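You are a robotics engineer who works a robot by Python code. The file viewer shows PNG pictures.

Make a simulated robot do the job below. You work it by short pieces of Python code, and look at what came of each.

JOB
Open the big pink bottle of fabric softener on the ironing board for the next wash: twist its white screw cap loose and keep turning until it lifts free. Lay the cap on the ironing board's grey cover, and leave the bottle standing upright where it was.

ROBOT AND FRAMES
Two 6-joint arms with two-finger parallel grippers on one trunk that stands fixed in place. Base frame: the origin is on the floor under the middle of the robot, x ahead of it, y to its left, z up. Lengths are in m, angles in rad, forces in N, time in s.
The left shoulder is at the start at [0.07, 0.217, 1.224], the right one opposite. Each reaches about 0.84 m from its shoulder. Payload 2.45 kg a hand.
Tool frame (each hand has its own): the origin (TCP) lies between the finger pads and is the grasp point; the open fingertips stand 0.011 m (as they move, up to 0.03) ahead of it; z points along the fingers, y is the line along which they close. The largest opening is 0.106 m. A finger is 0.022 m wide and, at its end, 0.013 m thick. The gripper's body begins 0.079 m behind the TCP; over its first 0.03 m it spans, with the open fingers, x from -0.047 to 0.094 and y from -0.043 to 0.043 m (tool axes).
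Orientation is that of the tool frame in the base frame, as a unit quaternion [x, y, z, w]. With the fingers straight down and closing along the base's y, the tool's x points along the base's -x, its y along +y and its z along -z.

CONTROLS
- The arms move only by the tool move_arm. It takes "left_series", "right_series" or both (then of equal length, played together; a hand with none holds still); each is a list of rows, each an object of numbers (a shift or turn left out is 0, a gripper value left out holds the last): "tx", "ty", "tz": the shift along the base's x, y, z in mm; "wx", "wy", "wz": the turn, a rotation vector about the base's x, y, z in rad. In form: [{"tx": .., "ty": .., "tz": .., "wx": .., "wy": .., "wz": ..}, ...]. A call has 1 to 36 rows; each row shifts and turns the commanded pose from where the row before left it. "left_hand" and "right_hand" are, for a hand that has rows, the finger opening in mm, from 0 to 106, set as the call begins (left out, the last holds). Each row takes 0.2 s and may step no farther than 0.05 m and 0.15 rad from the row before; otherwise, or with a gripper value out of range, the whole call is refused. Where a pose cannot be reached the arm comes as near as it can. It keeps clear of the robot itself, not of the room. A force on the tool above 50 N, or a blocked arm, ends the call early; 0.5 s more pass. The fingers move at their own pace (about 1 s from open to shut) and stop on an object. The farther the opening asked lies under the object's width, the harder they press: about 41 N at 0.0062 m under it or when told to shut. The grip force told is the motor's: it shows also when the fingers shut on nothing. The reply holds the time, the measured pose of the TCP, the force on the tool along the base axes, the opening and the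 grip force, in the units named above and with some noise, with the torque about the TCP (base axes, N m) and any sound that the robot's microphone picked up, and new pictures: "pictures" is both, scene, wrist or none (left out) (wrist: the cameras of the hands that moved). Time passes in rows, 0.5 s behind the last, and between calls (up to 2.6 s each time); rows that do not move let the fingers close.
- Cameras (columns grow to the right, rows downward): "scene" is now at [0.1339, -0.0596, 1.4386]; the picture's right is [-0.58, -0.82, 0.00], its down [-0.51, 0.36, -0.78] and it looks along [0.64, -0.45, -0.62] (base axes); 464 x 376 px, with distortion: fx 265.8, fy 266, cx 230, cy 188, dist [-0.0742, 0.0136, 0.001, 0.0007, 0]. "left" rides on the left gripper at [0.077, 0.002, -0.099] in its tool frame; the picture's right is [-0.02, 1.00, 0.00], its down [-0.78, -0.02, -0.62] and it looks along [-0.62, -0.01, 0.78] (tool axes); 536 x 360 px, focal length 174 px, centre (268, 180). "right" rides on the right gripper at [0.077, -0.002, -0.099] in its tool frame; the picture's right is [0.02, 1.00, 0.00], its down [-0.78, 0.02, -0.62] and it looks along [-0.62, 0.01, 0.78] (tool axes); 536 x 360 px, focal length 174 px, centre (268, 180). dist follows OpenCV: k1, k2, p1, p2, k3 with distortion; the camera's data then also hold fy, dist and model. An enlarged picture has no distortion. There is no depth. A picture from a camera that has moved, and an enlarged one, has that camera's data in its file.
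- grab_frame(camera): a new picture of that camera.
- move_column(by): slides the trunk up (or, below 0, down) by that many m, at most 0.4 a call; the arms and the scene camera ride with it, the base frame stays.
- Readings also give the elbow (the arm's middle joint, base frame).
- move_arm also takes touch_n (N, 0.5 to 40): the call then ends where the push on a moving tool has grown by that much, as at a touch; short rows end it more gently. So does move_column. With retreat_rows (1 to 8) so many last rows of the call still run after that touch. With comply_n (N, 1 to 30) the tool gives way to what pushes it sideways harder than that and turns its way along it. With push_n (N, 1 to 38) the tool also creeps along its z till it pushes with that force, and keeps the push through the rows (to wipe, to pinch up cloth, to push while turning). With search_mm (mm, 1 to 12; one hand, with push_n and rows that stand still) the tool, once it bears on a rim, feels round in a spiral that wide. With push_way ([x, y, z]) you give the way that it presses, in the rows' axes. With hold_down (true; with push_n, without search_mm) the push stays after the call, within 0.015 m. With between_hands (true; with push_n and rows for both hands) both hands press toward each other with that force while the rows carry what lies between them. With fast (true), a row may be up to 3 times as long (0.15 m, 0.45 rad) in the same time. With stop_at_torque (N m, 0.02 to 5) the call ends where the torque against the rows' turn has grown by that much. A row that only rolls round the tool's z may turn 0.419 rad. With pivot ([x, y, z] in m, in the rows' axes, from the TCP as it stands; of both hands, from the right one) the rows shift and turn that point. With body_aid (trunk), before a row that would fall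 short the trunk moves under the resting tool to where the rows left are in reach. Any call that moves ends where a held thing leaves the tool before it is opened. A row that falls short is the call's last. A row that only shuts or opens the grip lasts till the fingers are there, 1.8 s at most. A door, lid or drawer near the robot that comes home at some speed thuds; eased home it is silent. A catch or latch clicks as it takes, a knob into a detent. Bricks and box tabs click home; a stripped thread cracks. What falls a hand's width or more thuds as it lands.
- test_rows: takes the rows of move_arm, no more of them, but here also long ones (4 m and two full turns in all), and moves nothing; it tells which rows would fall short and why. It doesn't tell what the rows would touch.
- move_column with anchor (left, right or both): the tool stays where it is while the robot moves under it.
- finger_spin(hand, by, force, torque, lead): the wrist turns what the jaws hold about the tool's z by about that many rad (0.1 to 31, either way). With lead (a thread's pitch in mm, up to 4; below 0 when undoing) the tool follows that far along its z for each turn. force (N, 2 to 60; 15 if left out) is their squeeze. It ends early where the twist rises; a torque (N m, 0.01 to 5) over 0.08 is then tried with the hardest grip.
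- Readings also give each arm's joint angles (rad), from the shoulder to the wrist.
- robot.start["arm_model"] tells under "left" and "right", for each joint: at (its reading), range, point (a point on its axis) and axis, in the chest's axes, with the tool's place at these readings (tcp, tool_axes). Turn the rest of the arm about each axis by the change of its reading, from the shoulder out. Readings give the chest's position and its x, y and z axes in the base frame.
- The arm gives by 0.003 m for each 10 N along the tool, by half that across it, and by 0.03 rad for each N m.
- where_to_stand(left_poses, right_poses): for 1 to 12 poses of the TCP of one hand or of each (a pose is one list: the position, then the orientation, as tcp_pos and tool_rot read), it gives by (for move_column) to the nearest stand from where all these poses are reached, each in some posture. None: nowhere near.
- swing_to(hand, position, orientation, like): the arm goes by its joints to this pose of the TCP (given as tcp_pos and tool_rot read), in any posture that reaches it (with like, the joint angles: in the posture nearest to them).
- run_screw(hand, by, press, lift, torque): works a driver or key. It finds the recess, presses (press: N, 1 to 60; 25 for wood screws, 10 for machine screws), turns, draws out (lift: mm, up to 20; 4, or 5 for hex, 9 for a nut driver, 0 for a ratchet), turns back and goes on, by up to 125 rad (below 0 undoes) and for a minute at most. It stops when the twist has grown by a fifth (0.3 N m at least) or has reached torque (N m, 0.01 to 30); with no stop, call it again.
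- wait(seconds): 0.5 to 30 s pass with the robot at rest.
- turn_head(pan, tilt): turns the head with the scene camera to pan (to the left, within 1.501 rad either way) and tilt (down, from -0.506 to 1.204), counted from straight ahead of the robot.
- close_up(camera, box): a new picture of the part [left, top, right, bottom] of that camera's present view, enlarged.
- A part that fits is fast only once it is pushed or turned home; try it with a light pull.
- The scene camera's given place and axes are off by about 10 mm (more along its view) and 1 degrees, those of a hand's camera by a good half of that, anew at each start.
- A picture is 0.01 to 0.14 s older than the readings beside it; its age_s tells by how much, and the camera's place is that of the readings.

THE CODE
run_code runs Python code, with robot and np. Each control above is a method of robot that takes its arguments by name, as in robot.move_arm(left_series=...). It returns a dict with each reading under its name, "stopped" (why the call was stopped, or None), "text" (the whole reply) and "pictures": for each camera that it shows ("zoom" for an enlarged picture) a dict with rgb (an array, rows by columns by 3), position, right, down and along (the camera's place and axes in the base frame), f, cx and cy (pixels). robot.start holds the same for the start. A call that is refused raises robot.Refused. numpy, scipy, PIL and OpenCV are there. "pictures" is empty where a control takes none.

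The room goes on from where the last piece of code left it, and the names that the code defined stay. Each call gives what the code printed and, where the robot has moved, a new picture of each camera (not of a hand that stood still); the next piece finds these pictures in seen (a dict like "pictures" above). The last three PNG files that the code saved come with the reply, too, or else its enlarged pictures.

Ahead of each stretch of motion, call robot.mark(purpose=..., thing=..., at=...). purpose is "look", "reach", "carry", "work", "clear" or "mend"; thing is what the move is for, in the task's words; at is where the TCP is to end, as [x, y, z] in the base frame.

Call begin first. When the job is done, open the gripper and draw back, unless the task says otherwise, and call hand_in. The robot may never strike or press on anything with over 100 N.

Request:
begin()

```text
The code runs in /workdir/runs/start0.
t: 0.0
left_tcp_pos: [0.6057, -0.0212, 1.2279]
left_tool_rot: [0.001, 1.0, 0.0, 0.0]
left_contact_force: [0.2, 0.5, -0.7]
left_moment: [0.0, 0.02, -0.01]
left_width: 0.106
left_finger_force: 0.0
left_joint angles: [1.876, -0.391, 0.0, 0.162, 0.127, -2.011, 0.429]
left_elbow: [0.3239, 0.1015, 1.3348]
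right_tcp_pos: [0.3274, -0.4857, 1.2974]
right_tool_rot: [0.0, 1.0, 0.0, 0.0]
right_contact_force: [0.0, 0.5, 0.8]
right_moment: [0.01, 0.0, 0.0]
right_width: 0.1059
right_finger_force: 0.0
right_joint angles: [0.44, 2.101, 0.0, 1.625, 2.121, -1.981, 0.051]
right_elbow: [0.0307, -0.4728, 1.3754]
trunk travel left (down, up): [-0.696, 0.244]
chest position: [0.0031, -0.002, 1.2239]
chest axes: [[1.0, 0.0, -0.0027], [0.0, 1.0, 0.002], [0.0027, -0.002, 1.0]]
head pan, tilt: [-0.616, 0.667]
at 0 s; pictures: scene, right, left
```

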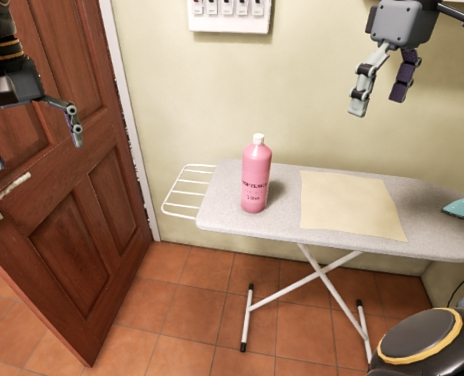

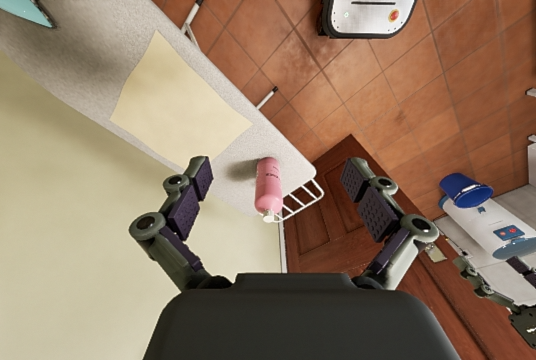

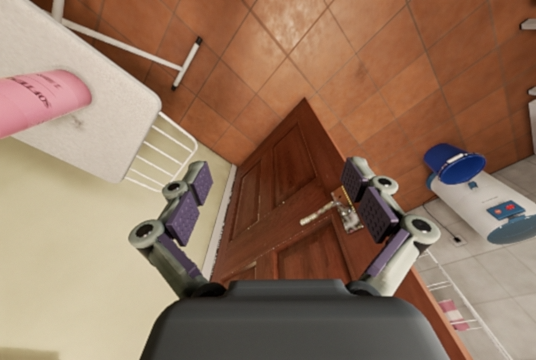

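```python
import pprint
print(robot.start.keys())
for k,v in robot.start['pictures'].items():
    print(k,{a:b for a,b in v.items() if a!='rgb'})
pprint.pprint(robot.start['arm_model'])
from PIL import Image
z1=robot.close_up(camera='scene',box=[210,120,305,220])['pictures']['zoom']
z2=robot.close_up(camera='right',box=[225,145,315,235])['pictures']['zoom']
z3=robot.close_up(camera='left',box=[0,40,140,160])['pictures']['zoom']
for z in (z1,z2,z3): print({a:b for a,b in z.items() if a!='rgb'}, z['rgb'].shape)
```

```text
dict_keys(['stopped', 'text', 't', 'left_tcp_pos', 'left_tool_rot', 'left_contact_force', 'left_moment', 'left_width', 'left_finger_force', 'left_joint angles', 'left_elbow', 'right_tcp_pos', 'right_tool_rot', 'right_contact_force', 'right_moment', 'right_width', 'right_finger_force', 'right_joint angles', 'right_elbow', 'trunk travel left (down, up)', 'chest position', 'chest axes', 'head pan, tilt', 'pictures', 'arm_model'])
scene {'position': array([ 0.1339, -0.0596,  1.4386]), 'right': array([-0.5783, -0.8158,  0.    ]), 'down': array([-0.5065,  0.3591, -0.7839]), 'along': array([ 0.6396, -0.4533, -0.6208]), 'f': 265.8, 'cx': 230.0, 'cy': 188.0, 'fy': 266.0, 'dist': array([-0.0742,  0.0136,  0.001 ,  0.0007,  0.    ]), 'model': 'radial', 'age_s': 0.053}
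right {'position': array([ 0.2489, -0.4888,  1.396 ]), 'right': array([-0.0222,  0.9998,  0.0011]), 'down': array([0.7827, 0.0167, 0.6221]), 'along': array([ 0.6219,  0.0147, -0.7829]), 'f': 174.0, 'cx': 268.0, 'cy': 180.0, 'age_s': 0.046}
left {'position': array([ 0.5284, -0.0213,  1.327 ]), 'right': array([2.270e-02, 9.998e-01, 6.000e-04]), 'down': array([ 0.7831, -0.0181,  0.6216]), 'along': array([ 0.6215, -0.0136, -0.7833]), 'f': 174.0, 'cx': 268.0, 'cy': 180.0, 'age_s': 0.042}
{'left': {'at': [1.87658, -0.39026, 0.0, 0.16232, 0.12723, -2.01079, 0.42848],
          'axis': [[0.0, -1.0, 0.002],
                   [-0.3036, 0.0019, 0.9528],
                   [0.0, 0.0, 0.0],
                   [-0.3624, -0.9251, -0.1136],
                   [-0.8205, 0.3745, -0.4319],
                   [-0.4156, -0.9096, 0.0008],
                   [-0.0056, 0.0035, 1.0]],
          'point': [[0.0667, 0.1501, 0.0003],
                    [0.0667, 0.2191, 0.0002],
                    [0.1453, 0.1852, 0.0253],
                    [0.3199, 0.1061, 0.1122],
                    [0.4177, 0.0656, 0.1302],
                    [0.5975, -0.0165, 0.2249],
                    [0.5979, -0.0167, 0.1699]],
          'range': [[-1.15192, 2.96706],
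                    [-0.40143, 2.56563],
                    [0.0, 0.0],
                    [0.03491, 2.51327],
                    [-2.86234, 2.86234],
                    [-2.00713, 0.95993],
                    [-3.00197, 3.00197]],
          'slides': [False, False, False, False, False, False, False],
          'tcp': [0.5988, -0.0172, 0.0079],
          'tool_axes': [[-1.0, 0.0, -0.0056],
                        [0.0, 1.0, -0.0035],
                        [0.0056, -0.0035, -1.0]]},
 'right': {'at': [0.44035, 2.10207, 0.0, 1.62525, 2.12145, -1.98077, 0.04992],
           'axis': [[0.0, -1.0, 0.002],
                    [-0.9034, -0.0008, -0.4288],
                    [0.0, 0.0, 0.0],
                    [-0.3697, 0.5082, 0.7779],
                    [0.9139, 0.0477, 0.4031],
                    [0.0505, -0.9987, 0.0038],
                    [0.0052, -0.0036, -1.0]],
           'point': [[0.0667, -0.1452, 0.0009],
                     [0.0667, -0.2142, 0.0011],
                     [0.0473, -0.2911, 0.0421],
                     [0.0287, -0.4705, 0.1505],
                     [0.1181, -0.491, 0.2063],
                     [0.3184, -0.4806, 0.2947],
                     [0.3187, -0.4808, 0.2397]],
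           'range': [[-1.15192, 2.96706],
                     [-0.40143, 2.56563],
                     [0.0, 0.0],
                     [0.03491, 2.51327],
                     [-2.86234, 2.86234],
                     [-2.00713, 0.95993],
                     [-3.00197, 3.00197]],
           'slides': [False, False, False, False, False, False, False],
           'tcp': [0.3195, -0.4814, 0.0777],
           'tool_axes': [[-1.0, -0.0005, -0.0052],
                         [-0.0005, 1.0, -0.0036],
                         [0.0052, -0.0036, -1.0]]}}
{'position': array([ 0.1339, -0.0596,  1.4386]), 'right': array([-0.5783, -0.8158,  0.    ]), 'down': array([-0.5065,  0.3591, -0.7839]), 'along': array([ 0.6396, -0.4533, -0.6208]), 'f': 1001.6, 'cx': 127.1, 'cy': 258.9, 'age_s': 0.053} (380, 464, 3)
{'position': array([ 0.2489, -0.4888,  1.396 ]), 'right': array([-0.0222,  0.9998,  0.0011]), 'down': array([0.7827, 0.0167, 0.6221]), 'along': array([ 0.6219,  0.0147, -0.7829]), 'f': 696.0, 'cx': 260.0, 'cy': 140.0, 'age_s': 0.046} (360, 536, 3)
{'position': array([ 0.5284, -0.0213,  1.327 ]), 'right': array([2.270e-02, 9.998e-01, 6.000e-04]), 'down': array([ 0.7831, -0.0181,  0.6216]), 'along': array([ 0.6215, -0.0136, -0.7833]), 'f': 522.0, 'cx': 804.0, 'cy': 420.0, 'age_s': 0.042} (360, 536, 3)
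at 0 s; pictures: 002_zoom.png, 003_zoom.png, 004_zoom.png
```

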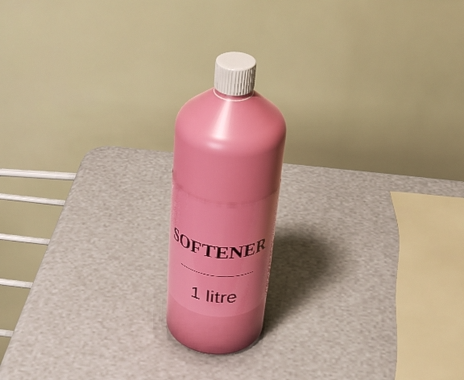

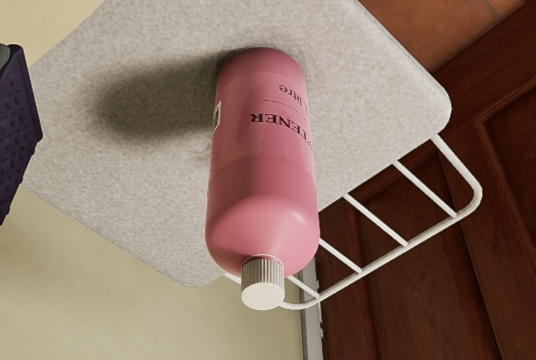

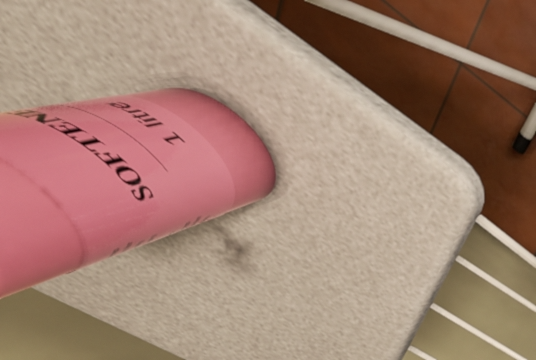

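```python
import cv2
from scipy.spatial.transform import Rotation as Rot
def ray(c,u,v):
    if 'dist' in c and c.get('dist') is not None:
        K=np.array([[c['f'],0,c['cx']],[0,c.get('fy',c['f']),c['cy']],[0,0,1]])
        x,y=cv2.undistortPoints(np.array([[[u,v]]],float),K,np.array(c['dist']))[0,0]
    else:
        x,y=(u-c['cx'])/c['f'],(v-c['cy'])/c['f']
    d=np.array(c['along'])+x*np.array(c['right'])+y*np.array(c['down'])
    return np.array(c['position']),d/np.linalg.norm(d)
def tri(*rs):
    A=np.zeros((3,3));b=np.zeros(3)
    for o,d in rs:
        M=np.eye(3)-np.outer(d,d);A+=M;b+=M@o
    p=np.linalg.solve(A,b)
    return p,[round(float(np.linalg.norm(np.cross(p-o,d))),4) for o,d in rs]
def onz(c,u,v,z):
    o,d=ray(c,u,v);return o+d*(z-o[2])/d[2]
def proj(c,p):
    q=np.array(p)-c['position'];x,y,z=q@c['right'],q@c['down'],q@c['along']
    if 'dist' in c:
        K=np.array([[c['f'],0,c['cx']],[0,c.get('fy',c['f']),c['cy']],[0,0,1]])
        return cv2.projectPoints(np.array([[x,y,z]]),np.zeros(3),np.zeros(3),K,np.array(c['dist']))[0][0,0]
    return np.array([c['cx']+c['f']*x/z,c['cy']+c['f']*y/z])
np.set_printoptions(precision=4,suppress=True)
S=robot.start['pictures']
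print('cap top',tri(ray(z1,235.5,61.5),ray(z2,263,295.5)))
# cloth corners
print('cloth',tri(ray(S['scene'],301,170.5),ray(S['right'],184,171)))
print('cloth',tri(ray(S['scene'],300.5,228),ray(S['right'],252,124)))
print('cloth',tri(ray(S['scene'],407,241),ray(S['right'],157,30)))
print('cloth',tri(ray(S['scene'],382,180),ray(S['right'],109,119)))
print('corner',tri(ray(S['scene'],196.5,224),ray(z2,449,112),ray(z3,481,190)))
zz=robot.close_up(camera='scene',box=[150,140,330,260])['pictures']['zoom']
zz2=robot.close_up(camera='scene',box=[235,125,283,165])['pictures']['zoom']
zz3=robot.close_up(camera='right',box=[240,190,300,230])['pictures']['zoom']
```

```text
cap top (array([ 0.5958, -0.4787,  1.1181]), [0.0019, 0.0019])
cloth (array([ 0.6919, -0.8276,  0.8073]), [0.0131, 0.0131])
cloth (array([ 0.4475, -0.5329,  0.8712]), [0.0, 0.0])
cloth (array([ 0.2335, -0.7421,  0.8715]), [0.0, 0.0])
cloth (array([ 0.4433, -0.9726,  0.8605]), [0.0021, 0.0021])
corner (array([ 0.6433, -0.2983,  0.8584]), [0.0034, 0.0044, 0.0014])
at 0 s; pictures: 005_zoom.png, 006_zoom.png, 007_zoom.png
```

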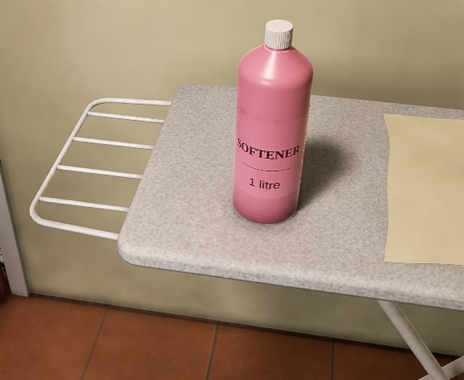

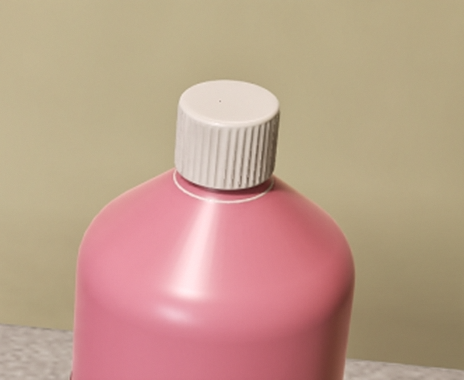

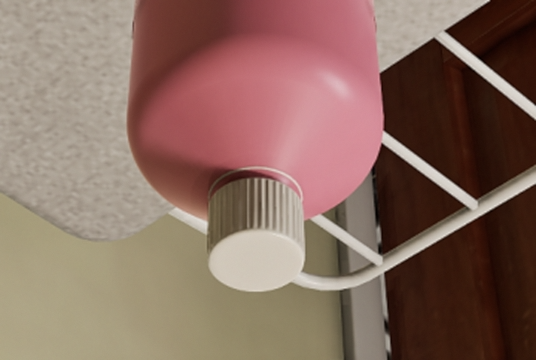

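```python
print('door bottom free corner',onz(S['scene'],91,367,0.01),onz(S['left'],305,98,0.01),onz(S['right'],351,134,0.01))
print('door hinge',onz(S['scene'],153,240,0.01),onz(S['left'],238,166,0.01))
print('handle',tri(ray(S['scene'],29,175),ray(S['left'],300,222)))
for uv in [(120,245),(135,262),(300,285),(460,300),(180,87),(330,97)]:
    print('board',uv,onz(zz,*uv,0.868))
for uv in [(385,114),(386,262)]:
    print('cloth',uv,onz(zz,*uv,0.87))
def Rtool(z,x):
    z=np.array(z,float);z/=np.linalg.norm(z);x=np.array(x,float);x-=z*(x@z);x/=np.linalg.norm(x)
    return Rot.from_matrix(np.c_[x,np.cross(z,x),z])
def pose(p,R): return [float(a) for a in list(p)+list(R.as_quat())]
def side(yawdeg,up=False):
    a=np.radians(yawdeg);return Rtool([np.cos(a),np.sin(a),0],[0,0,1 if up else -1])
def top(yawdeg):
    a=np.radians(yawdeg);return Rtool([0,0,-1],[-np.cos(a),-np.sin(a),0])
for p,yaw in [((0.596,-0.479,0.98),-66),((0.596,-0.479,0.98),-55),((0.56,-0.38,0.99),-66),((0.54,-0.34,1.0),-66),((0.52,-0.30,1.0),-66)]:
    r=robot.where_to_stand(left_poses=[pose(p,side(yaw))]);print(p,yaw,r['text'])
print(robot.where_to_stand(right_poses=[pose((0.596,-0.479,1.125),top(0)),pose((0.596,-0.479,1.17),top(0)),pose((0.52,-0.3,1.17),top(0)),pose((0.52,-0.52,0.9),top(0))])['text'])
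```

```text
door bottom free corner [0.863  0.2448 0.01  ] [0.8433 0.2327 0.01  ] [0.8409 0.2244 0.01  ]
door hinge [ 1.44   -0.3248  0.01  ] [ 1.4048 -0.3129  0.01  ]
handle (array([0.8857, 0.0538, 1.0497]), [0.0023, 0.0023])
board (120, 245) [ 0.6479 -0.3003  0.868 ]
board (135, 262) [ 0.6145 -0.3009  0.868 ]
board (300, 285) [ 0.4799 -0.4317  0.868 ]
board (460, 300) [ 0.3644 -0.5581  0.868 ]
board (180, 87) [ 0.8946 -0.5486  0.868 ]
board (330, 97) [ 0.7372 -0.721   0.868 ]
cloth (385, 114) [ 0.6544 -0.7532  0.87  ]
cloth (386, 262) [ 0.4478 -0.5329  0.87  ]
(0.596, -0.479, 0.98) -66 by: None
(0.596, -0.479, 0.98) -55 by: None
(0.56, -0.38, 0.99) -66 by: None
(0.54, -0.34, 1.0) -66 by: None
(0.52, -0.3, 1.0) -66 by: None
by: None
at 0 s; pictures: scene
```

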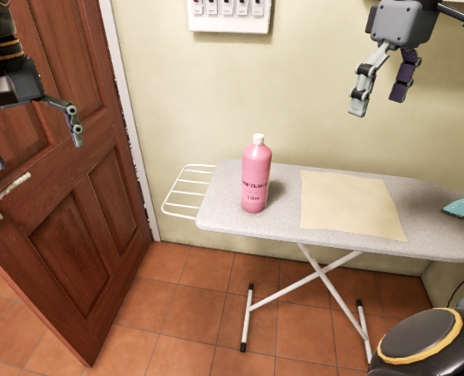

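```python
from scipy.optimize import least_squares
AM=robot.start['arm_model']
CH=np.array(robot.start['chest position']);CA=np.array(robot.start['chest axes'])
def fk(h,q,dz=0,full=False):
    m=AM[h];R=np.eye(3);t=np.zeros(3);pts=[]
    for i in range(7):
        ax=np.array(m['axis'][i]);p=np.array(m['point'][i])
        pts.append(R@p+t)
        if np.linalg.norm(ax)<.5: continue
        Ri=Rot.from_rotvec(ax/np.linalg.norm(ax)*(q[i]-m['at'][i])).as_matrix()
        t=t+R@(p-Ri@p);R=R@Ri
    P=R@np.array(m['tcp'])+t;T=R@np.array(m['tool_axes']).T
    f=lambda x:CH+CA.T@x+[0,0,dz]
    if full: return f(P),CA.T@T,[f(x) for x in pts]
    return f(P),CA.T@T
for h in('left','right'):
    print(fk(h,robot.start[h+'_joint angles'],full=True))
idx=[0,1,3,4,5,6]
def ik(h,p,R,q0,dz=0):
    rg=np.array(AM[h]['range'])[idx];Rm=R.as_matrix()
    def Q(x):
        q=np.zeros(7);q[idx]=x;return q
    def res(x):
        P,T=fk(h,Q(x),dz);return np.r_[P-p,0.2*Rot.from_matrix(T@Rm.T).as_rotvec()]
    s=least_squares(res,np.clip(np.array(q0)[idx],rg[:,0]+1e-3,rg[:,1]-1e-3),bounds=(rg[:,0],rg[:,1]),max_nfev=60)
    return Q(s.x),float(np.linalg.norm(s.fun))
rng=np.random.default_rng(0)
def ikall(h,p,R,dz=0,n=12):
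    rg=np.array(AM[h]['range']);out=[];best=9
    for k in range(n):
        q,e=ik(h,np.array(p),R,rng.uniform(rg[:,0],rg[:,1]),dz);best=min(best,e)
        if e<1e-3 and not any(np.abs(q-o).max()<.05 for o in out): out.append(q)
    return out,best
for p in [(0.596,-0.479,1.125),(0.596,-0.479,1.17),(0.52,-0.3,1.17),(0.52,-0.52,0.9)]:
    print(p,robot.where_to_stand(right_poses=[pose(p,top(0))])['text'],ikall('right',p,top(0)))
for p,yaw in [((0.52,-0.30,1.0),-66),((0.48,-0.25,1.0),-66),((0.52,-0.25,1.0),-50)]:
    print(p,robot.where_to_stand(left_poses=[pose(p,side(yaw))])['text'],ikall('left',p,side(yaw)))
```

```text
(array([ 0.6017, -0.0195,  1.2297]), array([[-1.    ,  0.    ,  0.0019],
       [ 0.0001,  1.    , -0.0009],
       [-0.0019, -0.0009, -1.    ]]), [array([0.0698, 0.1481, 1.2243]), array([0.0698, 0.2171, 1.2244]), array([0.1485, 0.1831, 1.2491]), array([0.3233, 0.1037, 1.3353]), array([0.4211, 0.0631, 1.3528]), array([ 0.6012, -0.0194,  1.4467]), array([ 0.6014, -0.0194,  1.3917])])
(array([ 0.3229, -0.4837,  1.2995]), array([[-1.    ,  0.0005,  0.0021],
       [ 0.0005,  1.    , -0.001 ],
       [-0.0021, -0.001 , -1.    ]]), [array([ 0.0698, -0.1472,  1.2243]), array([ 0.0698, -0.2162,  1.2244]), array([ 0.0506, -0.2932,  1.2652]), array([ 0.0324, -0.473 ,  1.3731]), array([ 0.1219, -0.4936,  1.4286]), array([ 0.3225, -0.4834,  1.5165]), array([ 0.3226, -0.4835,  1.4615])])
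(0.596, -0.479, 1.125) by: 0.1 ([], 0.012997725443415594)
(0.596, -0.479, 1.17) by: 0.2 ([], 0.0073760876987195075)
(0.52, -0.3, 1.17) by: None ([], 0.05950016214145963)
(0.52, -0.52, 0.9) by: -0.1 ([array([ 0.601 ,  0.7245,  0.    ,  1.1427,  0.6014, -1.832 , -0.2888]), array([-1.0692,  2.417 ,  0.    ,  1.1428, -0.4319,  0.8655,  2.7717]), array([-1.069 ,  2.417 ,  0.    ,  1.1435,  2.7094, -0.8652, -0.3694])], 9.470943845353732e-14)
(0.52, -0.3, 1.0) by: None ([], 0.11750290682472393)
(0.48, -0.25, 1.0) by: None ([], 0.11725127865165572)
(0.52, -0.25, 1.0) by: None ([], 0.13171564410488798)
at 0 s; pictures: scene
```

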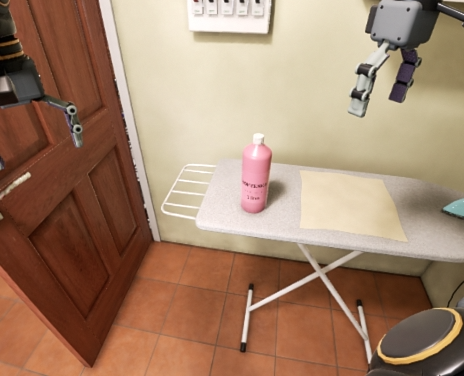

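```python
def margin(h,q):
    rg=np.array(AM[h]['range']);return np.round(np.minimum(q-rg[:,0],rg[:,1]-q)[idx[:5]],2)
qR0=np.array([0.9,0.6,0,0.8,0.6,-1.8,-0.3])
for dz in (0.05,0.1,0.15,0.2):
    print('dz',dz)
    for p in [(0.596,-0.479,1.125),(0.596,-0.479,1.18),(0.60,-0.33,1.15),(0.6,-0.17,1.15),(0.55,-0.17,1.15),(0.55,-0.17,1.10),(0.52,-0.50,0.9)]:
        q,e=ik('right',np.array(p),top(0),qR0,dz);print('  R',p,q.round(2),round(e,4))
    for p,yaw in [((0.6,-0.17,1.0),-80),((0.6,-0.15,1.0),-70),((0.55,-0.17,1.0),-80),((0.55,-0.15,1.0),-70),((0.55,-0.17,1.0),-90)]:
        o,b=ikall('left',p,side(yaw),dz,n=6);print('  L',p,yaw,[x.round(2) for x in o],round(b,4))
```

```text
dz 0.05
  R (0.596, -0.479, 1.125) [ 1.31  0.49  0.    0.65  0.13 -2.01 -0.42] 0.0115
  R (0.596, -0.479, 1.18) [ 1.55  0.46  0.    0.41  0.01 -2.01 -0.46] 0.0127
  R (0.6, -0.33, 1.15) [ 1.6   0.21  0.    0.23 -0.01 -2.01 -0.21] 0.05
  R (0.6, -0.17, 1.15) [ 1.71 -0.09  0.    0.03  0.01 -1.94  0.09] 0.0557
  R (0.55, -0.17, 1.15) [ 0.66 -0.4   0.    1.8  -0.65 -2.01 -0.24] 0.1014
  R (0.55, -0.17, 1.1) [ 0.58 -0.4   0.    1.79 -0.63 -2.01 -0.21] 0.0822
  R (0.52, -0.5, 0.9) [ 0.53  0.66  0.    1.13  0.57 -1.74 -0.27] 0.0
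  L (0.6, -0.17, 1.0) -80 [array([ 0.6 , -0.33,  0.  ,  0.85,  1.34, -1.18, -1.67])] 0.0
  L (0.6, -0.15, 1.0) -70 [array([ 0.41, -0.36,  0.  ,  1.12,  1.25, -1.07, -1.58])] 0.0
  L (0.55, -0.17, 1.0) -80 [array([ 0.36, -0.4 ,  0.  ,  1.18,  1.2 , -1.25, -1.57])] 0.0
  L (0.55, -0.15, 1.0) -70 [] 0.0083
  L (0.55, -0.17, 1.0) -90 [array([ 0.53, -0.34,  0.  ,  0.95,  1.29, -1.38, -1.63])] 0.0
dz 0.1
  R (0.596, -0.479, 1.125) [ 1.1   0.52  0.    0.86  0.25 -2.   -0.36] 0.0
  R (0.596, -0.479, 1.18) [ 1.34  0.49  0.    0.62  0.12 -2.01 -0.43] 0.0121
  R (0.6, -0.33, 1.15) [ 1.34  0.22  0.    0.55  0.06 -2.01 -0.2 ] 0.0505
  R (0.6, -0.17, 1.15) [ 1.4  -0.09  0.    0.44 -0.02 -2.01  0.08] 0.0591
  R (0.55, -0.17, 1.15) [ 0.58 -0.4   0.    1.79 -0.63 -2.01 -0.21] 0.0822
  R (0.55, -0.17, 1.1) [ 0.55 -0.3   0.    1.72 -0.44 -2.01 -0.11] 0.0632
  R (0.52, -0.5, 0.9) [ 0.52  0.61  0.    1.01  0.52 -1.62 -0.31] 0.0
  L (0.6, -0.17, 1.0) -80 [array([ 0.71, -0.3 ,  0.  ,  0.52,  1.48, -1.15, -1.92])] 0.0
  L (0.6, -0.15, 1.0) -70 [array([ 0.46, -0.32,  0.  ,  0.91,  1.38, -1.03, -1.77])] 0.0
  L (0.55, -0.17, 1.0) -80 [] 0.0547
  L (0.55, -0.15, 1.0) -70 [array([ 0.23, -0.38,  0.  ,  1.21,  1.26, -1.09, -1.69])] 0.0
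  L (0.55, -0.17, 1.0) -90 [array([ 0.6 , -0.31,  0.  ,  0.69,  1.37, -1.34, -1.83])] 0.0
dz 0.15
  R (0.596, -0.479, 1.125) [ 1.01  0.52  0.    0.85  0.28 -1.91 -0.35] 0.0
  R (0.596, -0.479, 1.18) [ 1.11  0.52  0.    0.85  0.24 -2.01 -0.37] 0.0004
  R (0.6, -0.33, 1.15) [ 0.9   0.28  0.    1.18  0.22 -2.01 -0.11] 0.0308
  R (0.6, -0.17, 1.15) [ 0.87 -0.12  0.    1.24 -0.11 -2.01  0.04] 0.0401
  R (0.55, -0.17, 1.15) [ 0.55 -0.3   0.    1.72 -0.44 -2.01 -0.11] 0.0632
  R (0.55, -0.17, 1.1) [ 0.55 -0.19  0.    1.61 -0.23 -2.01 -0.03] 0.0396
  R (0.52, -0.5, 0.9) [ 0.55  0.56  0.    0.83  0.47 -1.47 -0.37] 0.0
  L (0.6, -0.17, 1.0) -80 [] 0.0139
  L (0.6, -0.15, 1.0) -70 [] 0.1237
  L (0.55, -0.17, 1.0) -80 [array([ 0.5 , -0.31,  0.  ,  0.67,  1.44, -1.17, -1.96])] 0.0
  L (0.55, -0.15, 1.0) -70 [array([ 0.29, -0.33,  0.  ,  0.97,  1.4 , -1.05, -1.88])] 0.0
  L (0.55, -0.17, 1.0) -90 [] 0.0064
dz 0.2
  R (0.596, -0.479, 1.125) [ 0.95  0.51  0.    0.8   0.29 -1.8  -0.35] 0.0
  R (0.596, -0.479, 1.18) [ 1.02  0.52  0.    0.85  0.28 -1.92 -0.35] 0.0
  R (0.6, -0.33, 1.15) [ 0.82  0.26  0.    1.19  0.2  -2.01 -0.11] 0.0056
  R (0.6, -0.17, 1.15) [ 0.79 -0.11  0.    1.25 -0.09 -2.01  0.04] 0.0144
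  R (0.55, -0.17, 1.15) [ 0.55 -0.19  0.    1.61 -0.23 -2.01 -0.03] 0.0396
  R (0.55, -0.17, 1.1) [ 0.54 -0.14  0.    1.51 -0.14 -2.01  0.01] 0.0126
  R (0.52, -0.5, 0.9) [ 0.67  0.5   0.    0.52  0.4  -1.27 -0.45] 0.0
  L (0.6, -0.17, 1.0) -80 [] 0.0358
  L (0.6, -0.15, 1.0) -70 [] 0.0153
  L (0.55, -0.17, 1.0) -80 [] 0.0101
  L (0.55, -0.15, 1.0) -70 [] 0.0146
  L (0.55, -0.17, 1.0) -90 [] 0.0279
at 0 s; pictures: none, as the robot has not moved
```

```python
def sidep(yawdeg,pitchdeg):
    a=np.radians(yawdeg);b=np.radians(pitchdeg)
    return Rtool([np.cos(a)*np.cos(b),np.sin(a)*np.cos(b),-np.sin(b)],[0,0,-1])
qL0=np.array([0.5,-0.3,0,0.8,1.3,-1.1,-1.7])
res=[]
for dz in (0.18,0.22):
  for x in (0.58,0.61,0.64):
    for y in (-0.18,-0.14,-0.10):
        qa,ea=ik('right',np.array([x,y,1.15]),top(0),qR0,dz)
        qb,eb=ik('right',np.array([x,y,1.185]),top(0),qR0,dz)
        best=[]
        if eb<0.012:
          for yaw in (-60,-75):
            for pit in (0,15,30):
                q,e=ik('left',np.array([x,y,1.04]),sidep(yaw,pit),qL0,dz)
                if e<1e-3: best.append((yaw,pit,float(q[1].round(2)),float(q[3].round(2))))
        print(dz,x,y,qa[[1,3,5]].round(2),round(ea,3),qb[[1,3,5]].round(2),round(eb,3),best)
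```

```text
0.18 0.58 -0.18 [-0.11  1.42 -2.01] 0.038 [-0.13  1.46 -2.01] 0.056 []
0.18 0.58 -0.14 [-0.23  1.4  -2.01] 0.033 [-0.26  1.45 -2.01] 0.051 []
0.18 0.58 -0.1 [-0.32  1.35 -2.01] 0.027 [-0.36  1.41 -2.01] 0.044 []
0.18 0.61 -0.18 [-0.08  1.18 -2.01] 0.019 [-0.09  1.13 -2.01] 0.036 []
0.18 0.61 -0.14 [-0.17  1.16 -2.01] 0.015 [-0.18  1.11 -2.01] 0.032 []
0.18 0.61 -0.1 [-0.26  1.12 -2.01] 0.009 [-0.26  1.06 -2.01] 0.025 []
0.18 0.64 -0.18 [-0.07  1.   -1.98] 0.0 [-0.07  0.94 -2.01] 0.01 [(-60, 15, -0.4, 0.75), (-75, 30, -0.36, 0.4)]
0.18 0.64 -0.14 [-0.15  0.97 -1.97] 0.0 [-0.15  0.94 -2.01] 0.006 [(-60, 0, -0.29, 0.57), (-60, 15, -0.34, 0.89), (-60, 30, -0.4, 0.99), (-75, 15, -0.26, 0.37), (-75, 30, -0.31, 0.65)]
0.18 0.64 -0.1 [-0.23  0.91 -1.94] 0.0 [-0.23  0.92 -2.  ] 0.0 [(-60, 0, -0.23, 0.71), (-60, 15, -0.27, 0.99), (-60, 30, -0.33, 1.08), (-75, 15, -0.2, 0.57), (-75, 30, -0.25, 0.78)]
0.22 0.58 -0.18 [-0.1   1.37 -2.01] 0.016 [-0.11  1.41 -2.01] 0.035 []
0.22 0.58 -0.14 [-0.2   1.35 -2.01] 0.012 [-0.22  1.39 -2.01] 0.031 []
0.22 0.58 -0.1 [-0.29  1.3  -2.01] 0.006 [-0.32  1.34 -2.01] 0.024 []
0.22 0.61 -0.18 [-0.08  1.19 -2.  ] 0.0 [-0.08  1.18 -2.01] 0.016 []
0.22 0.61 -0.14 [-0.17  1.16 -1.98] 0.0 [-0.17  1.16 -2.01] 0.012 []
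0.22 0.61 -0.1 [-0.25  1.11 -1.96] 0.0 [-0.26  1.12 -2.01] 0.006 [(-60, 0, -0.23, 0.67), (-60, 15, -0.28, 0.99), (-60, 30, -0.34, 1.12), (-75, 15, -0.2, 0.62), (-75, 30, -0.26, 0.85)]
0.22 0.64 -0.18 [-0.07  0.97 -1.9 ] 0.0 [-0.07  1.   -1.97] 0.0 [(-60, 15, -0.36, 0.39)]
0.22 0.64 -0.14 [-0.15  0.93 -1.88] 0.0 [-0.15  0.96 -1.96] 0.0 [(-60, 15, -0.31, 0.64), (-60, 30, -0.37, 0.81)]
0.22 0.64 -0.1 [-0.22  0.87 -1.85] 0.0 [-0.23  0.91 -1.93] 0.0 [(-60, 15, -0.25, 0.77), (-60, 30, -0.3, 0.92), (-75, 30, -0.23, 0.52)]
at 0 s; pictures: none, as the robot has not moved
```

```python
a=robot.close_up(camera='scene',box=[300,0,464,133])['pictures']['zoom']
b=robot.close_up(camera='right',box=[120,130,240,250])['pictures']['zoom']
c=robot.close_up(camera='right',box=[320,130,440,250])['pictures']['zoom']
fa,fb,fc=a,b,c
for z in (a,b,c): print({k:v for k,v in z.items() if k in('f','cx','cy')})
for uv in [(32,212),(95,101),(116,236),(170,102)]: print('rack',onz(zz,*uv,0.86))
```

```text
{'f': 671.0, 'cx': -178.3, 'cy': 518.7}
{'f': 522.0, 'cx': 532.0, 'cy': 150.0}
{'f': 522.0, 'cx': -68.0, 'cy': 150.0}
rack [ 0.7692 -0.2422  0.86  ]
rack [ 0.9477 -0.4259  0.86  ]
rack [ 0.6711 -0.3073  0.86  ]
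rack [ 0.8782 -0.519   0.86  ]
at 0 s; pictures: 023_zoom.png, 024_zoom.png, 025_zoom.png
```

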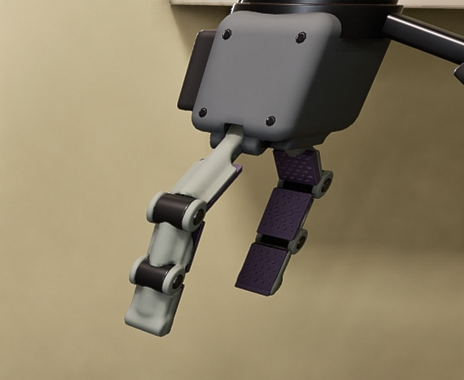

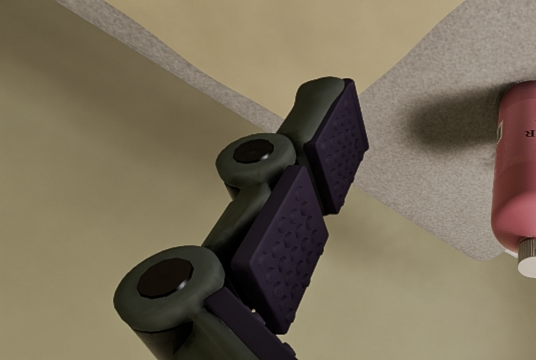

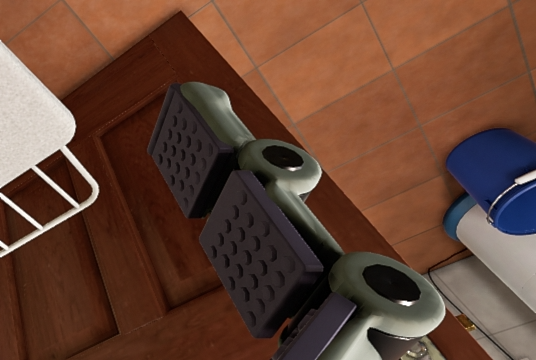

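```python
st=robot.start
def totool(r,h,p): return Rot.from_quat(r[h+'_tool_rot']).inv().apply(np.array(p)-r[h+'_tcp_pos'])
def dirtool(r,h,d): return Rot.from_quat(r[h+'_tool_rot']).inv().apply(d)
def on_y(r,h,c,u,v,y):
    o,d=ray(c,u,v);o=totool(r,h,o);d=dirtool(r,h,d);return o+d*(y-o[1])/d[1]
print('cam',totool(st,'right',fb['position']))
for uv in [(351,80),(368,148),(316,147),(336,212),(307,167),(328,232),(285,335),(249,268)]: print(uv,on_y(st,'right',fb,*uv,-0.053))
for uv in [(170,86),(148,150),(213,155),(189,217),(233,172),(199,236),(254,338),(303,270)]: print(uv,on_y(st,'right',fc,*uv,0.053))
# overlay bottle model
def overlay(c,circles,name,scale=2):
    im=cv2.resize(np.ascontiguousarray(c['rgb']),None,fx=scale,fy=scale,interpolation=cv2.INTER_CUBIC)
    for (x,y,z,r) in circles:
        for t in np.linspace(0,2*np.pi,48):
            u=proj(c,[x+r*np.cos(t),y+r*np.sin(t),z]);cv2.circle(im,(int(u[0]*scale),int(u[1]*scale)),1,(0,255,0),-1)
    Image.fromarray(im).save(name)
for c,uv,n in((z1,(235.5,61.5),'o1.png'),(z2,(263,295.5),'o2.png')):
    p=onz(c,*uv,1.118);print(p)
    overlay(c,[(p[0],p[1],1.118,0.0135),(p[0],p[1],1.096,0.0137),(p[0],p[1],1.055,0.039),(p[0],p[1],0.873,0.039)],n)
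```

```text
cam [ 0.0785 -0.0031 -0.0986]
(351, 80) [ 0.0002 -0.053   0.0308]
(368, 148) [-0.0258 -0.053   0.0323]
(316, 147) [ 0.0002 -0.053  -0.0002]
(336, 212) [-0.0221 -0.053   0.0001]
(307, 167) [-0.0004 -0.053  -0.007 ]
(328, 232) [-0.0222 -0.053  -0.007 ]
(285, 335) [-0.0218 -0.053  -0.0365]
(249, 268) [ 0.0012 -0.053  -0.0373]
(170, 86) [0.0167 0.053  0.0042]
(148, 150) [-0.0017  0.053   0.0039]
(213, 155) [ 0.0159  0.053  -0.0199]
(189, 217) [ 0.0001  0.053  -0.0212]
(233, 172) [ 0.0176  0.053  -0.0269]
(199, 236) [ 0.0001  0.053  -0.0265]
(254, 338) [ 0.0002  0.053  -0.0495]
(303, 270) [ 0.018   0.053  -0.0494]
[ 0.5992 -0.4806  1.118 ]
[ 0.5929 -0.479   1.118 ]
at 0 s; pictures: o1.png, o2.png
```

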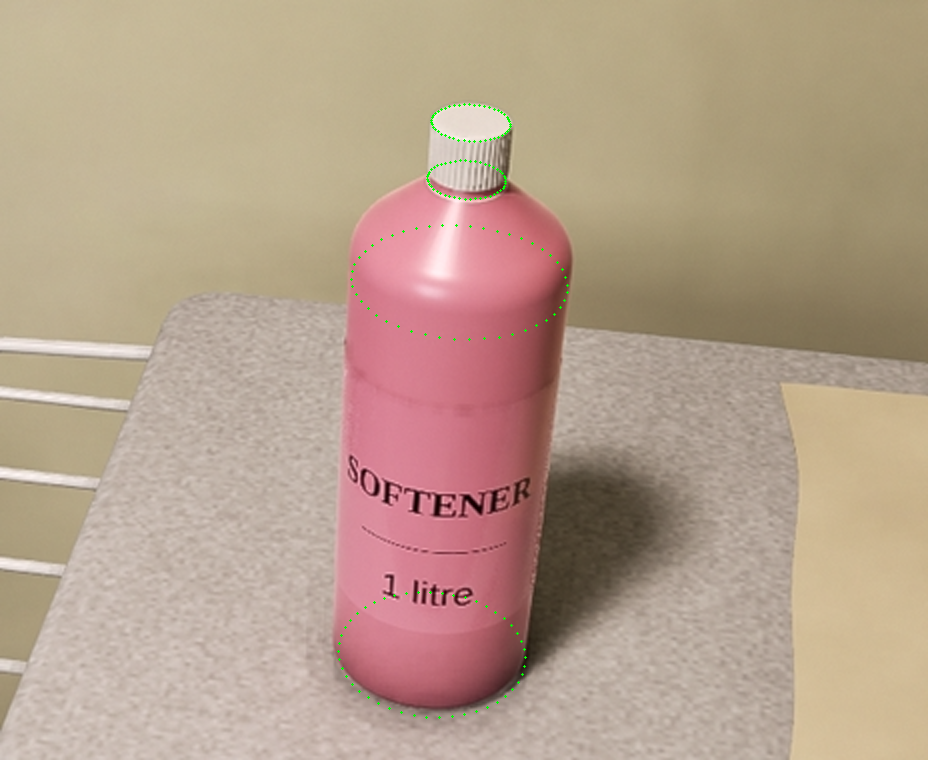

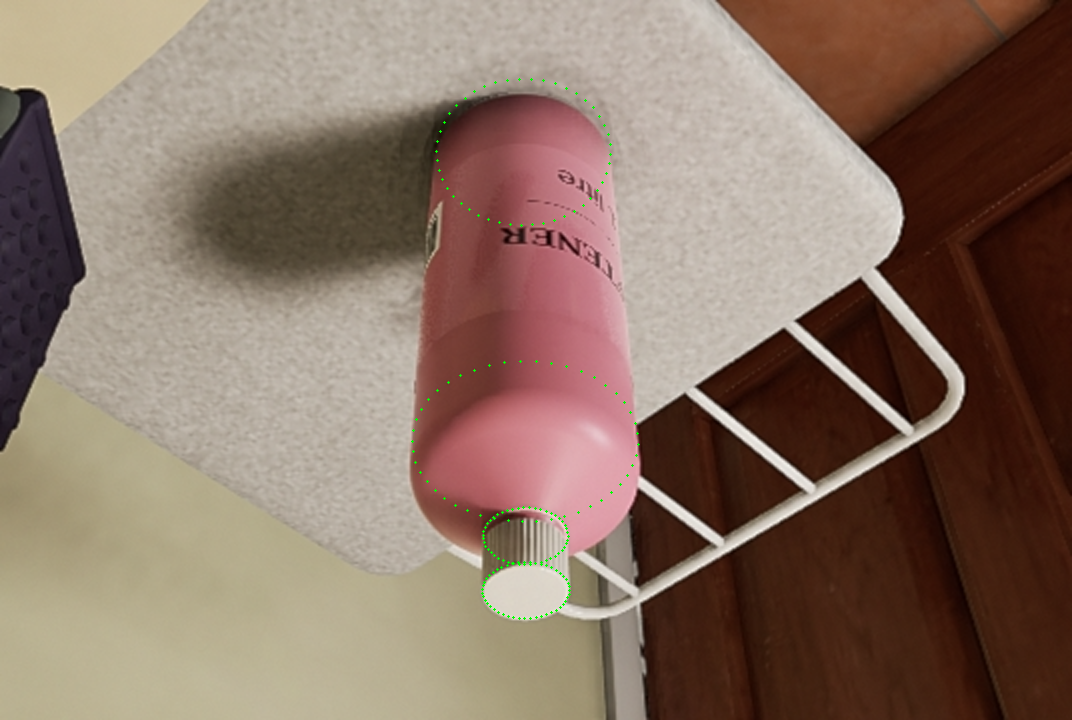

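```python
qs=np.array(st['right_joint angles'])
for dz,goal in((0.2,(0.585,-0.479,1.21)),):
    qg,e=ik('right',np.array(goal),top(0),qR0,dz);print(qg,e)
    for s in np.linspace(0,1,11):
        P,T,pts=fk('right',qs+(qg-qs)*s,dz,True)
        n=np.array([0.699,-0.715,0])
        print(round(s,1),'tcp',P.round(3),'z',T[:,2].round(2),'wrist',pts[5].round(3),'elbow',pts[3].round(3),'n',round(P@n,2),round(pts[5]@n,2))
a=robot.close_up(camera='scene',box=[340,0,464,100])['pictures']['zoom']
for uv in [(367,8),(369,29),(463,14)]:
    o,d=ray(S['scene'],*uv);print(uv,d,[ (o+d*(nn-o@n)/(d@n)).round(2) for nn in (0.9,1.05,1.2)])
```

```text
[ 1.0159  0.5421  0.      0.9445  0.306  -2.0071 -0.34  ] 0.0012903426798902763
0.0 tcp [ 0.323 -0.484  1.499] z [ 0. -0. -1.] wrist [ 0.322 -0.483  1.716] elbow [ 0.032 -0.473  1.573] n 0.57 0.57
0.1 tcp [ 0.34  -0.525  1.483] z [ 0.09 -0.   -1.  ] wrist [ 0.321 -0.525  1.699] elbow [ 0.044 -0.493  1.534] n 0.61 0.6
0.2 tcp [ 0.359 -0.561  1.459] z [ 0.16  0.   -0.99] wrist [ 0.325 -0.561  1.673] elbow [ 0.061 -0.507  1.495] n 0.65 0.63
0.3 tcp [ 0.381 -0.589  1.429] z [ 0.2   0.01 -0.98] wrist [ 0.338 -0.591  1.641] elbow [ 0.083 -0.513  1.457] n 0.69 0.66
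0.4 tcp [ 0.405 -0.607  1.394] z [ 0.22  0.02 -0.98] wrist [ 0.357 -0.611  1.605] elbow [ 0.11  -0.513  1.421] n 0.72 0.69
0.5 tcp [ 0.433 -0.615  1.356] z [ 0.22  0.03 -0.98] wrist [ 0.385 -0.62   1.568] elbow [ 0.141 -0.505  1.389] n 0.74 0.71
0.6 tcp [ 0.463 -0.61   1.318] z [ 0.2   0.04 -0.98] wrist [ 0.419 -0.618  1.53 ] elbow [ 0.174 -0.49   1.362] n 0.76 0.73
0.7 tcp [ 0.495 -0.593  1.282] z [ 0.17  0.04 -0.99] wrist [ 0.458 -0.603  1.495] elbow [ 0.208 -0.468  1.341] n 0.77 0.75
0.8 tcp [ 0.527 -0.565  1.25 ] z [ 0.12  0.04 -0.99] wrist [ 0.501 -0.575  1.466] elbow [ 0.241 -0.441  1.326] n 0.77 0.76
0.9 tcp [ 0.558 -0.526  1.226] z [ 0.06  0.03 -1.  ] wrist [ 0.544 -0.533  1.442] elbow [ 0.273 -0.407  1.317] n 0.77 0.76
1.0 tcp [ 0.586 -0.48   1.209] z [ 0.  0. -1.] wrist [ 0.586 -0.48   1.426] elbow [ 0.302 -0.37   1.315] n 0.75 0.75
(367, 8) [ 0.5117 -0.858  -0.0453] [array([ 0.54, -0.73,  1.4 ]), array([ 0.62, -0.87,  1.4 ]), array([ 0.69, -1.  ,  1.39])]
(369, 29) [ 0.4924 -0.8647 -0.0995] [array([ 0.52, -0.75,  1.36]), array([ 0.6 , -0.88,  1.34]), array([ 0.68, -1.02,  1.33])]
(463, 14) [ 0.2905 -0.956  -0.0411] [array([ 0.38, -0.88,  1.4 ]), array([ 0.43, -1.04,  1.4 ]), array([ 0.48, -1.21,  1.39])]
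at 0 s; pictures: 026_zoom.png
```

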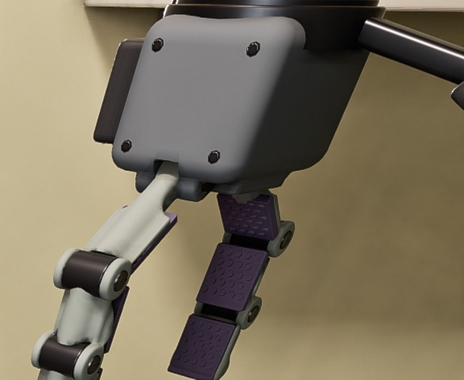

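```python
def show(r,hs=('left','right')):
    print('t',r['t'],'stopped',r['stopped'],'chest',r.get('chest position'))
    for h in hs:
        print(h,r[h+'_tcp_pos'],r[h+'_tool_rot'],'F',r[h+'_contact_force'],'M',r[h+'_moment'],'w',r[h+'_width'],r[h+'_finger_force'],'q',r[h+'_joint angles'])
robot.mark(purpose='reach',thing='white screw cap',at=[0.594,-0.479,1.185])
r=robot.move_column(by=0.21);print(r['text'])
r1=r
s1=robot.grab_frame(camera='scene')['pictures']['scene']
print({k:v for k,v in s1.items() if k!='rgb'})
```

```text
t: 3.0
left_tcp_pos: [0.6059, -0.0234, 1.4363]
left_tool_rot: [0.001, 1.0, 0.001, -0.001]
left_contact_force: [0.1, 0.1, -0.9]
left_moment: [0.04, 0.03, 0.0]
left_width: 0.106
left_finger_force: 0.0
left_joint angles: [1.873, -0.391, 0.0, 0.166, 0.126, -2.014, 0.428]
left_elbow: [0.3263, 0.107, 1.5436]
right_tcp_pos: [0.3262, -0.4864, 1.5065]
right_tool_rot: [0.0, 1.0, 0.0, -0.001]
right_contact_force: [0.2, 0.4, 0.5]
right_moment: [-0.02, 0.05, 0.0]
right_width: 0.1059
right_finger_force: 0.0
right_joint angles: [0.445, 2.096, 0.0, 1.628, 2.119, -1.984, 0.054]
right_elbow: [0.0324, -0.4734, 1.5818]
trunk travel left (down, up): [-0.906, 0.034]
chest position: [0.0032, -0.0037, 1.4337]
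chest axes: [[1.0, 0.0, -0.0028], [0.0, 1.0, 0.0021], [0.0028, -0.0021, 1.0]]
head pan, tilt: [-0.616, 0.667]
{'position': array([ 0.1346, -0.0602,  1.6487]), 'right': array([-0.5783, -0.8158, -0.0001]), 'down': array([-0.5065,  0.3591, -0.7839]), 'along': array([ 0.6396, -0.4533, -0.6209]), 'f': 265.8, 'cx': 230.0, 'cy': 188.0, 'fy': 266.0, 'dist': array([-0.0742,  0.0136,  0.001 ,  0.0007,  0.    ]), 'model': 'radial', 'age_s': 0.033}
at 3 s; pictures: scene, right, left
```

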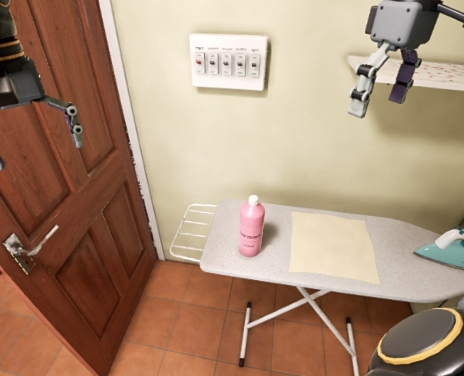

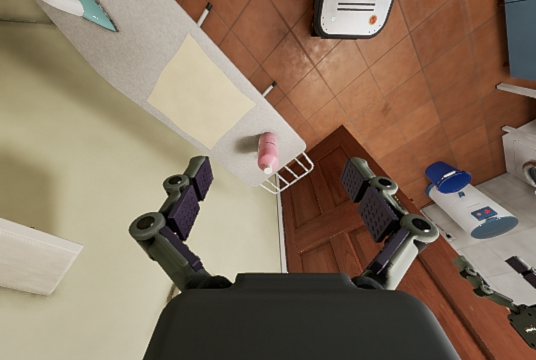

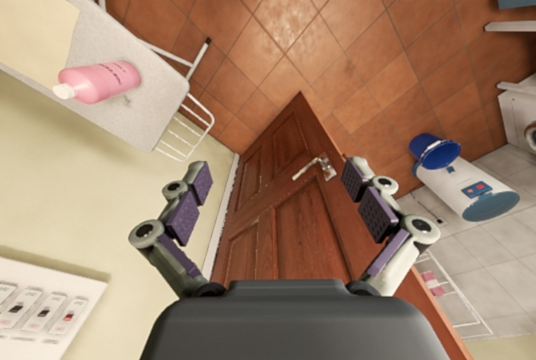

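```python
P1=dict(seen)
print('shelf front corner',tri(ray(P1['right'],84,246),ray(P1['scene'],357,70)))
print('shelf back corner',tri(ray(P1['right'],49,295),ray(P1['scene'],347,56)))
y1=robot.close_up(camera='scene',box=[222,190,292,262])['pictures']['zoom']
y2=robot.close_up(camera='right',box=[222,122,312,182])['pictures']['zoom']
y3=robot.close_up(camera='left',box=[45,48,150,118])['pictures']['zoom']
for z in (y1,y2,y3): print(proj(z,[0.596,-0.479,1.118]))
```

```text
shelf front corner (array([ 0.5562, -0.814 ,  1.4435]), [0.0166, 0.0166])
shelf back corner (array([ 0.7248, -0.9941,  1.4485]), [0.0023, 0.0023])
[217.3079  44.2325]
[278.3737 294.9146]
[ 58.9856 204.3965]
at 3 s; pictures: 030_zoom.png, 031_zoom.png, 032_zoom.png
```

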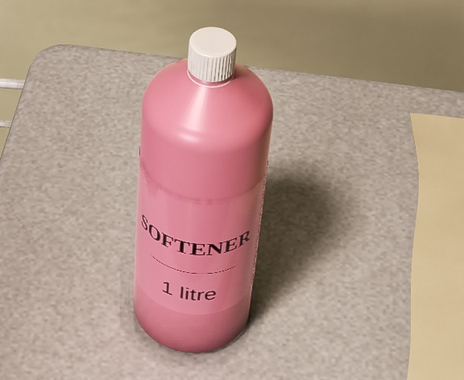

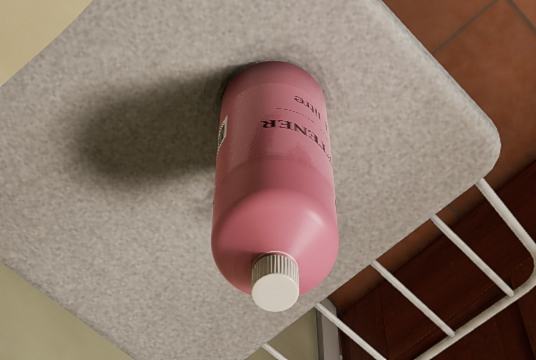

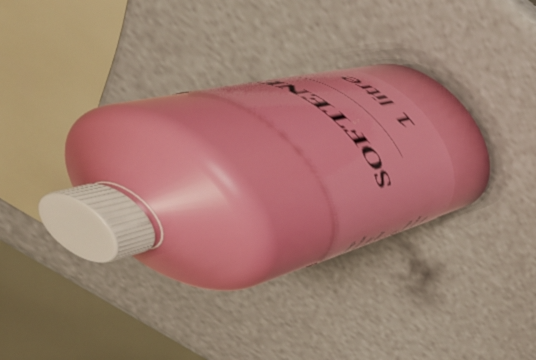

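```python
p,e=tri(ray(z1,235.5,61.5),ray(z2,263,295.5),ray(y1,212.5,41),ray(y2,275,293),ray(y3,78,228));print(p,e)
def width(c,a,b,p):
    out=[]
    for uv in (a,b):
        o,d=ray(c,*uv);d=d[:2]/np.linalg.norm(d[:2]);w=p[:2]-o[:2]
        out.append(d[0]*w[1]-d[1]*w[0])
    return np.degrees(np.arctan2(w[1],w[0])).round(0),np.round(out,4),round(abs(out[0]-out[1]),4)
print(width(y1,(139.5,180),(268,180),p))
print(width(y2,(215,180),(333.5,180),p))
print(width(y3,(280,83),(330,258),p))
print(width(z1,(171,220),(276,220),p))
print(width(z2,(210,160),(314.5,160),p))
print(width(z3,(60,102),(80,267),p))
```

```text
[ 0.6018 -0.4809  1.1141] [0.0029, 0.0033, 0.0012, 0.0035, 0.0039]
(np.float64(-42.0), array([-0.0409,  0.0409]), np.float64(0.0818))
(np.float64(1.0), array([ 0.0406, -0.0405]), np.float64(0.0811))
(np.float64(-81.0), array([ 0.0365, -0.0424]), np.float64(0.0788))
(np.float64(-42.0), array([-0.0392,  0.0412]), np.float64(0.0804))
(np.float64(1.0), array([ 0.0387, -0.043 ]), np.float64(0.0817))
(np.float64(-81.0), array([ 0.0372, -0.0439]), np.float64(0.0811))
at 3 s; pictures: none, as the robot has not moved
```

```python
DZ=0.21
goal=np.array([0.598,-0.482,1.18])
qg,e=ik('right',goal-[0.004,-0.002,-0.002],top(0),qR0,DZ);print(qg,e)
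robot.mark(purpose='reach',thing='white screw cap',at=[0.600,-0.482,1.122])
r=robot.swing_to(hand='right',position=list(goal),orientation=list(top(0).as_quat()),like=[float(x) for x in qg]);show(r);r2=r
```

```text
[ 0.9958  0.5214  0.      0.8633  0.2912 -1.9087 -0.3502] 2.9927501119125838e-09
t 7.2 stopped None chest [0.0054, -0.0027, 1.4337]
left [0.605, -0.0223, 1.437] [0.001, 1.0, 0.001, -0.001] F [-1.1, -0.1, -0.2] M [0.01, 0.01, 0.0] w 0.106 0.0 q [1.88, -0.393, 0.0, 0.161, 0.127, -2.012, 0.429]
right [0.5982, -0.4812, 1.18] [0.002, 1.0, 0.001, 0.0] F [-0.4, -0.1, -0.5] M [0.0, 0.0, -0.01] w 0.1059 0.1 q [0.986, 0.525, 0.0, 0.883, 0.302, -1.915, -0.342]
at 7 s; pictures: scene, right
```

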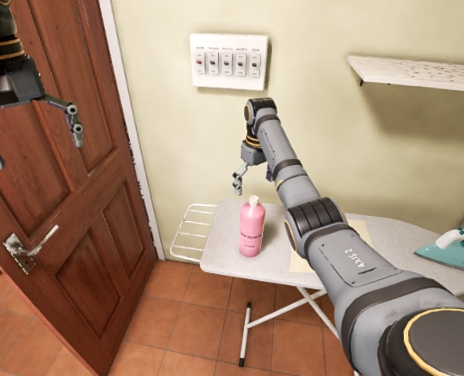

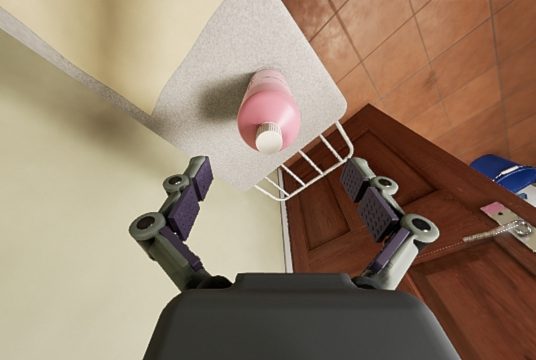

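```python
P2=dict(seen)
w1=robot.close_up(camera='right',box=[224,100,314,160])['pictures']['zoom']
w2=robot.close_up(camera='scene',box=[215,150,292,213])['pictures']['zoom']
w3=robot.close_up(camera='left',box=[0,40,180,160])['pictures']['zoom']
for z in (w1,w2,w3): print({k:v for k,v in z.items() if k!='rgb'})
```

```text
{'position': array([ 0.5206, -0.4839,  1.2796]), 'right': array([-0.019 ,  0.9998,  0.0023]), 'down': array([0.7833, 0.0134, 0.6215]), 'along': array([ 0.6213,  0.0136, -0.7834]), 'f': 1036.2, 'cx': 262.0, 'cy': 477.8, 'age_s': 0.034}
{'position': array([ 0.1364, -0.0596,  1.6487]), 'right': array([-0.5783, -0.8158,  0.0008]), 'down': array([-0.5074,  0.3589, -0.7834]), 'along': array([ 0.6388, -0.4535, -0.6215]), 'f': 1594.1, 'cx': 90.2, 'cy': 229.6, 'age_s': 0.041}
{'position': array([ 0.5297, -0.0228,  1.5369]), 'right': array([0.0213, 0.9998, 0.0011]), 'down': array([ 0.784 , -0.0174,  0.6204]), 'along': array([ 0.6203, -0.0124, -0.7842]), 'f': 518.1, 'cx': 798.0, 'cy': 418.2, 'age_s': 0.03}
at 7 s; pictures: 035_zoom.png, 036_zoom.png, 037_zoom.png
```

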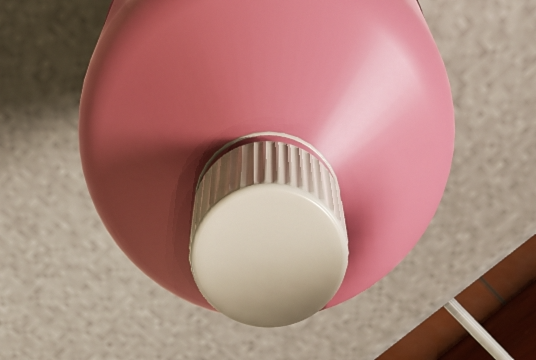

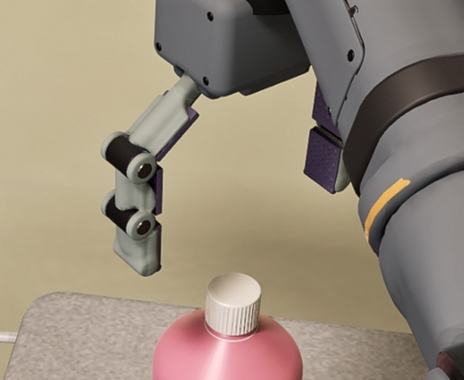

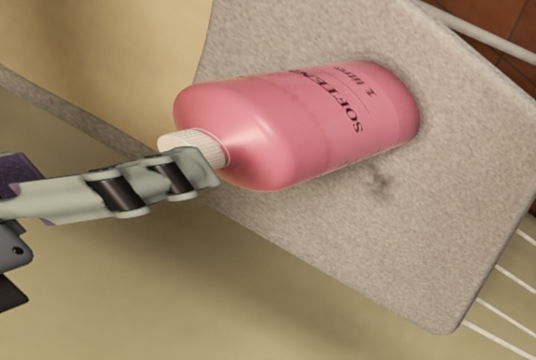

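```python
g1=robot.close_up(camera='right',box=[150,148,240,208])['pictures']['zoom']
g2=robot.close_up(camera='right',box=[315,148,405,208])['pictures']['zoom']
for g,n in((g1,'g1.png'),(g2,'g2.png')):
    im=np.clip((g['rgb']/255.)**0.55*255,0,255).astype(np.uint8)
    Image.fromarray(im).resize((1072,720),Image.BICUBIC).save(n)
    print({k:v for k,v in g.items() if k in('f','cx','cy')})
Image.fromarray(w2['rgb']).resize((928,760),Image.BICUBIC).save('w2.png')
```

```text
{'f': 1036.2, 'cx': 702.8, 'cy': 191.9}
{'f': 1036.2, 'cx': -279.9, 'cy': 191.9}
at 7 s; pictures: g1.png, g2.png, w2.png
```

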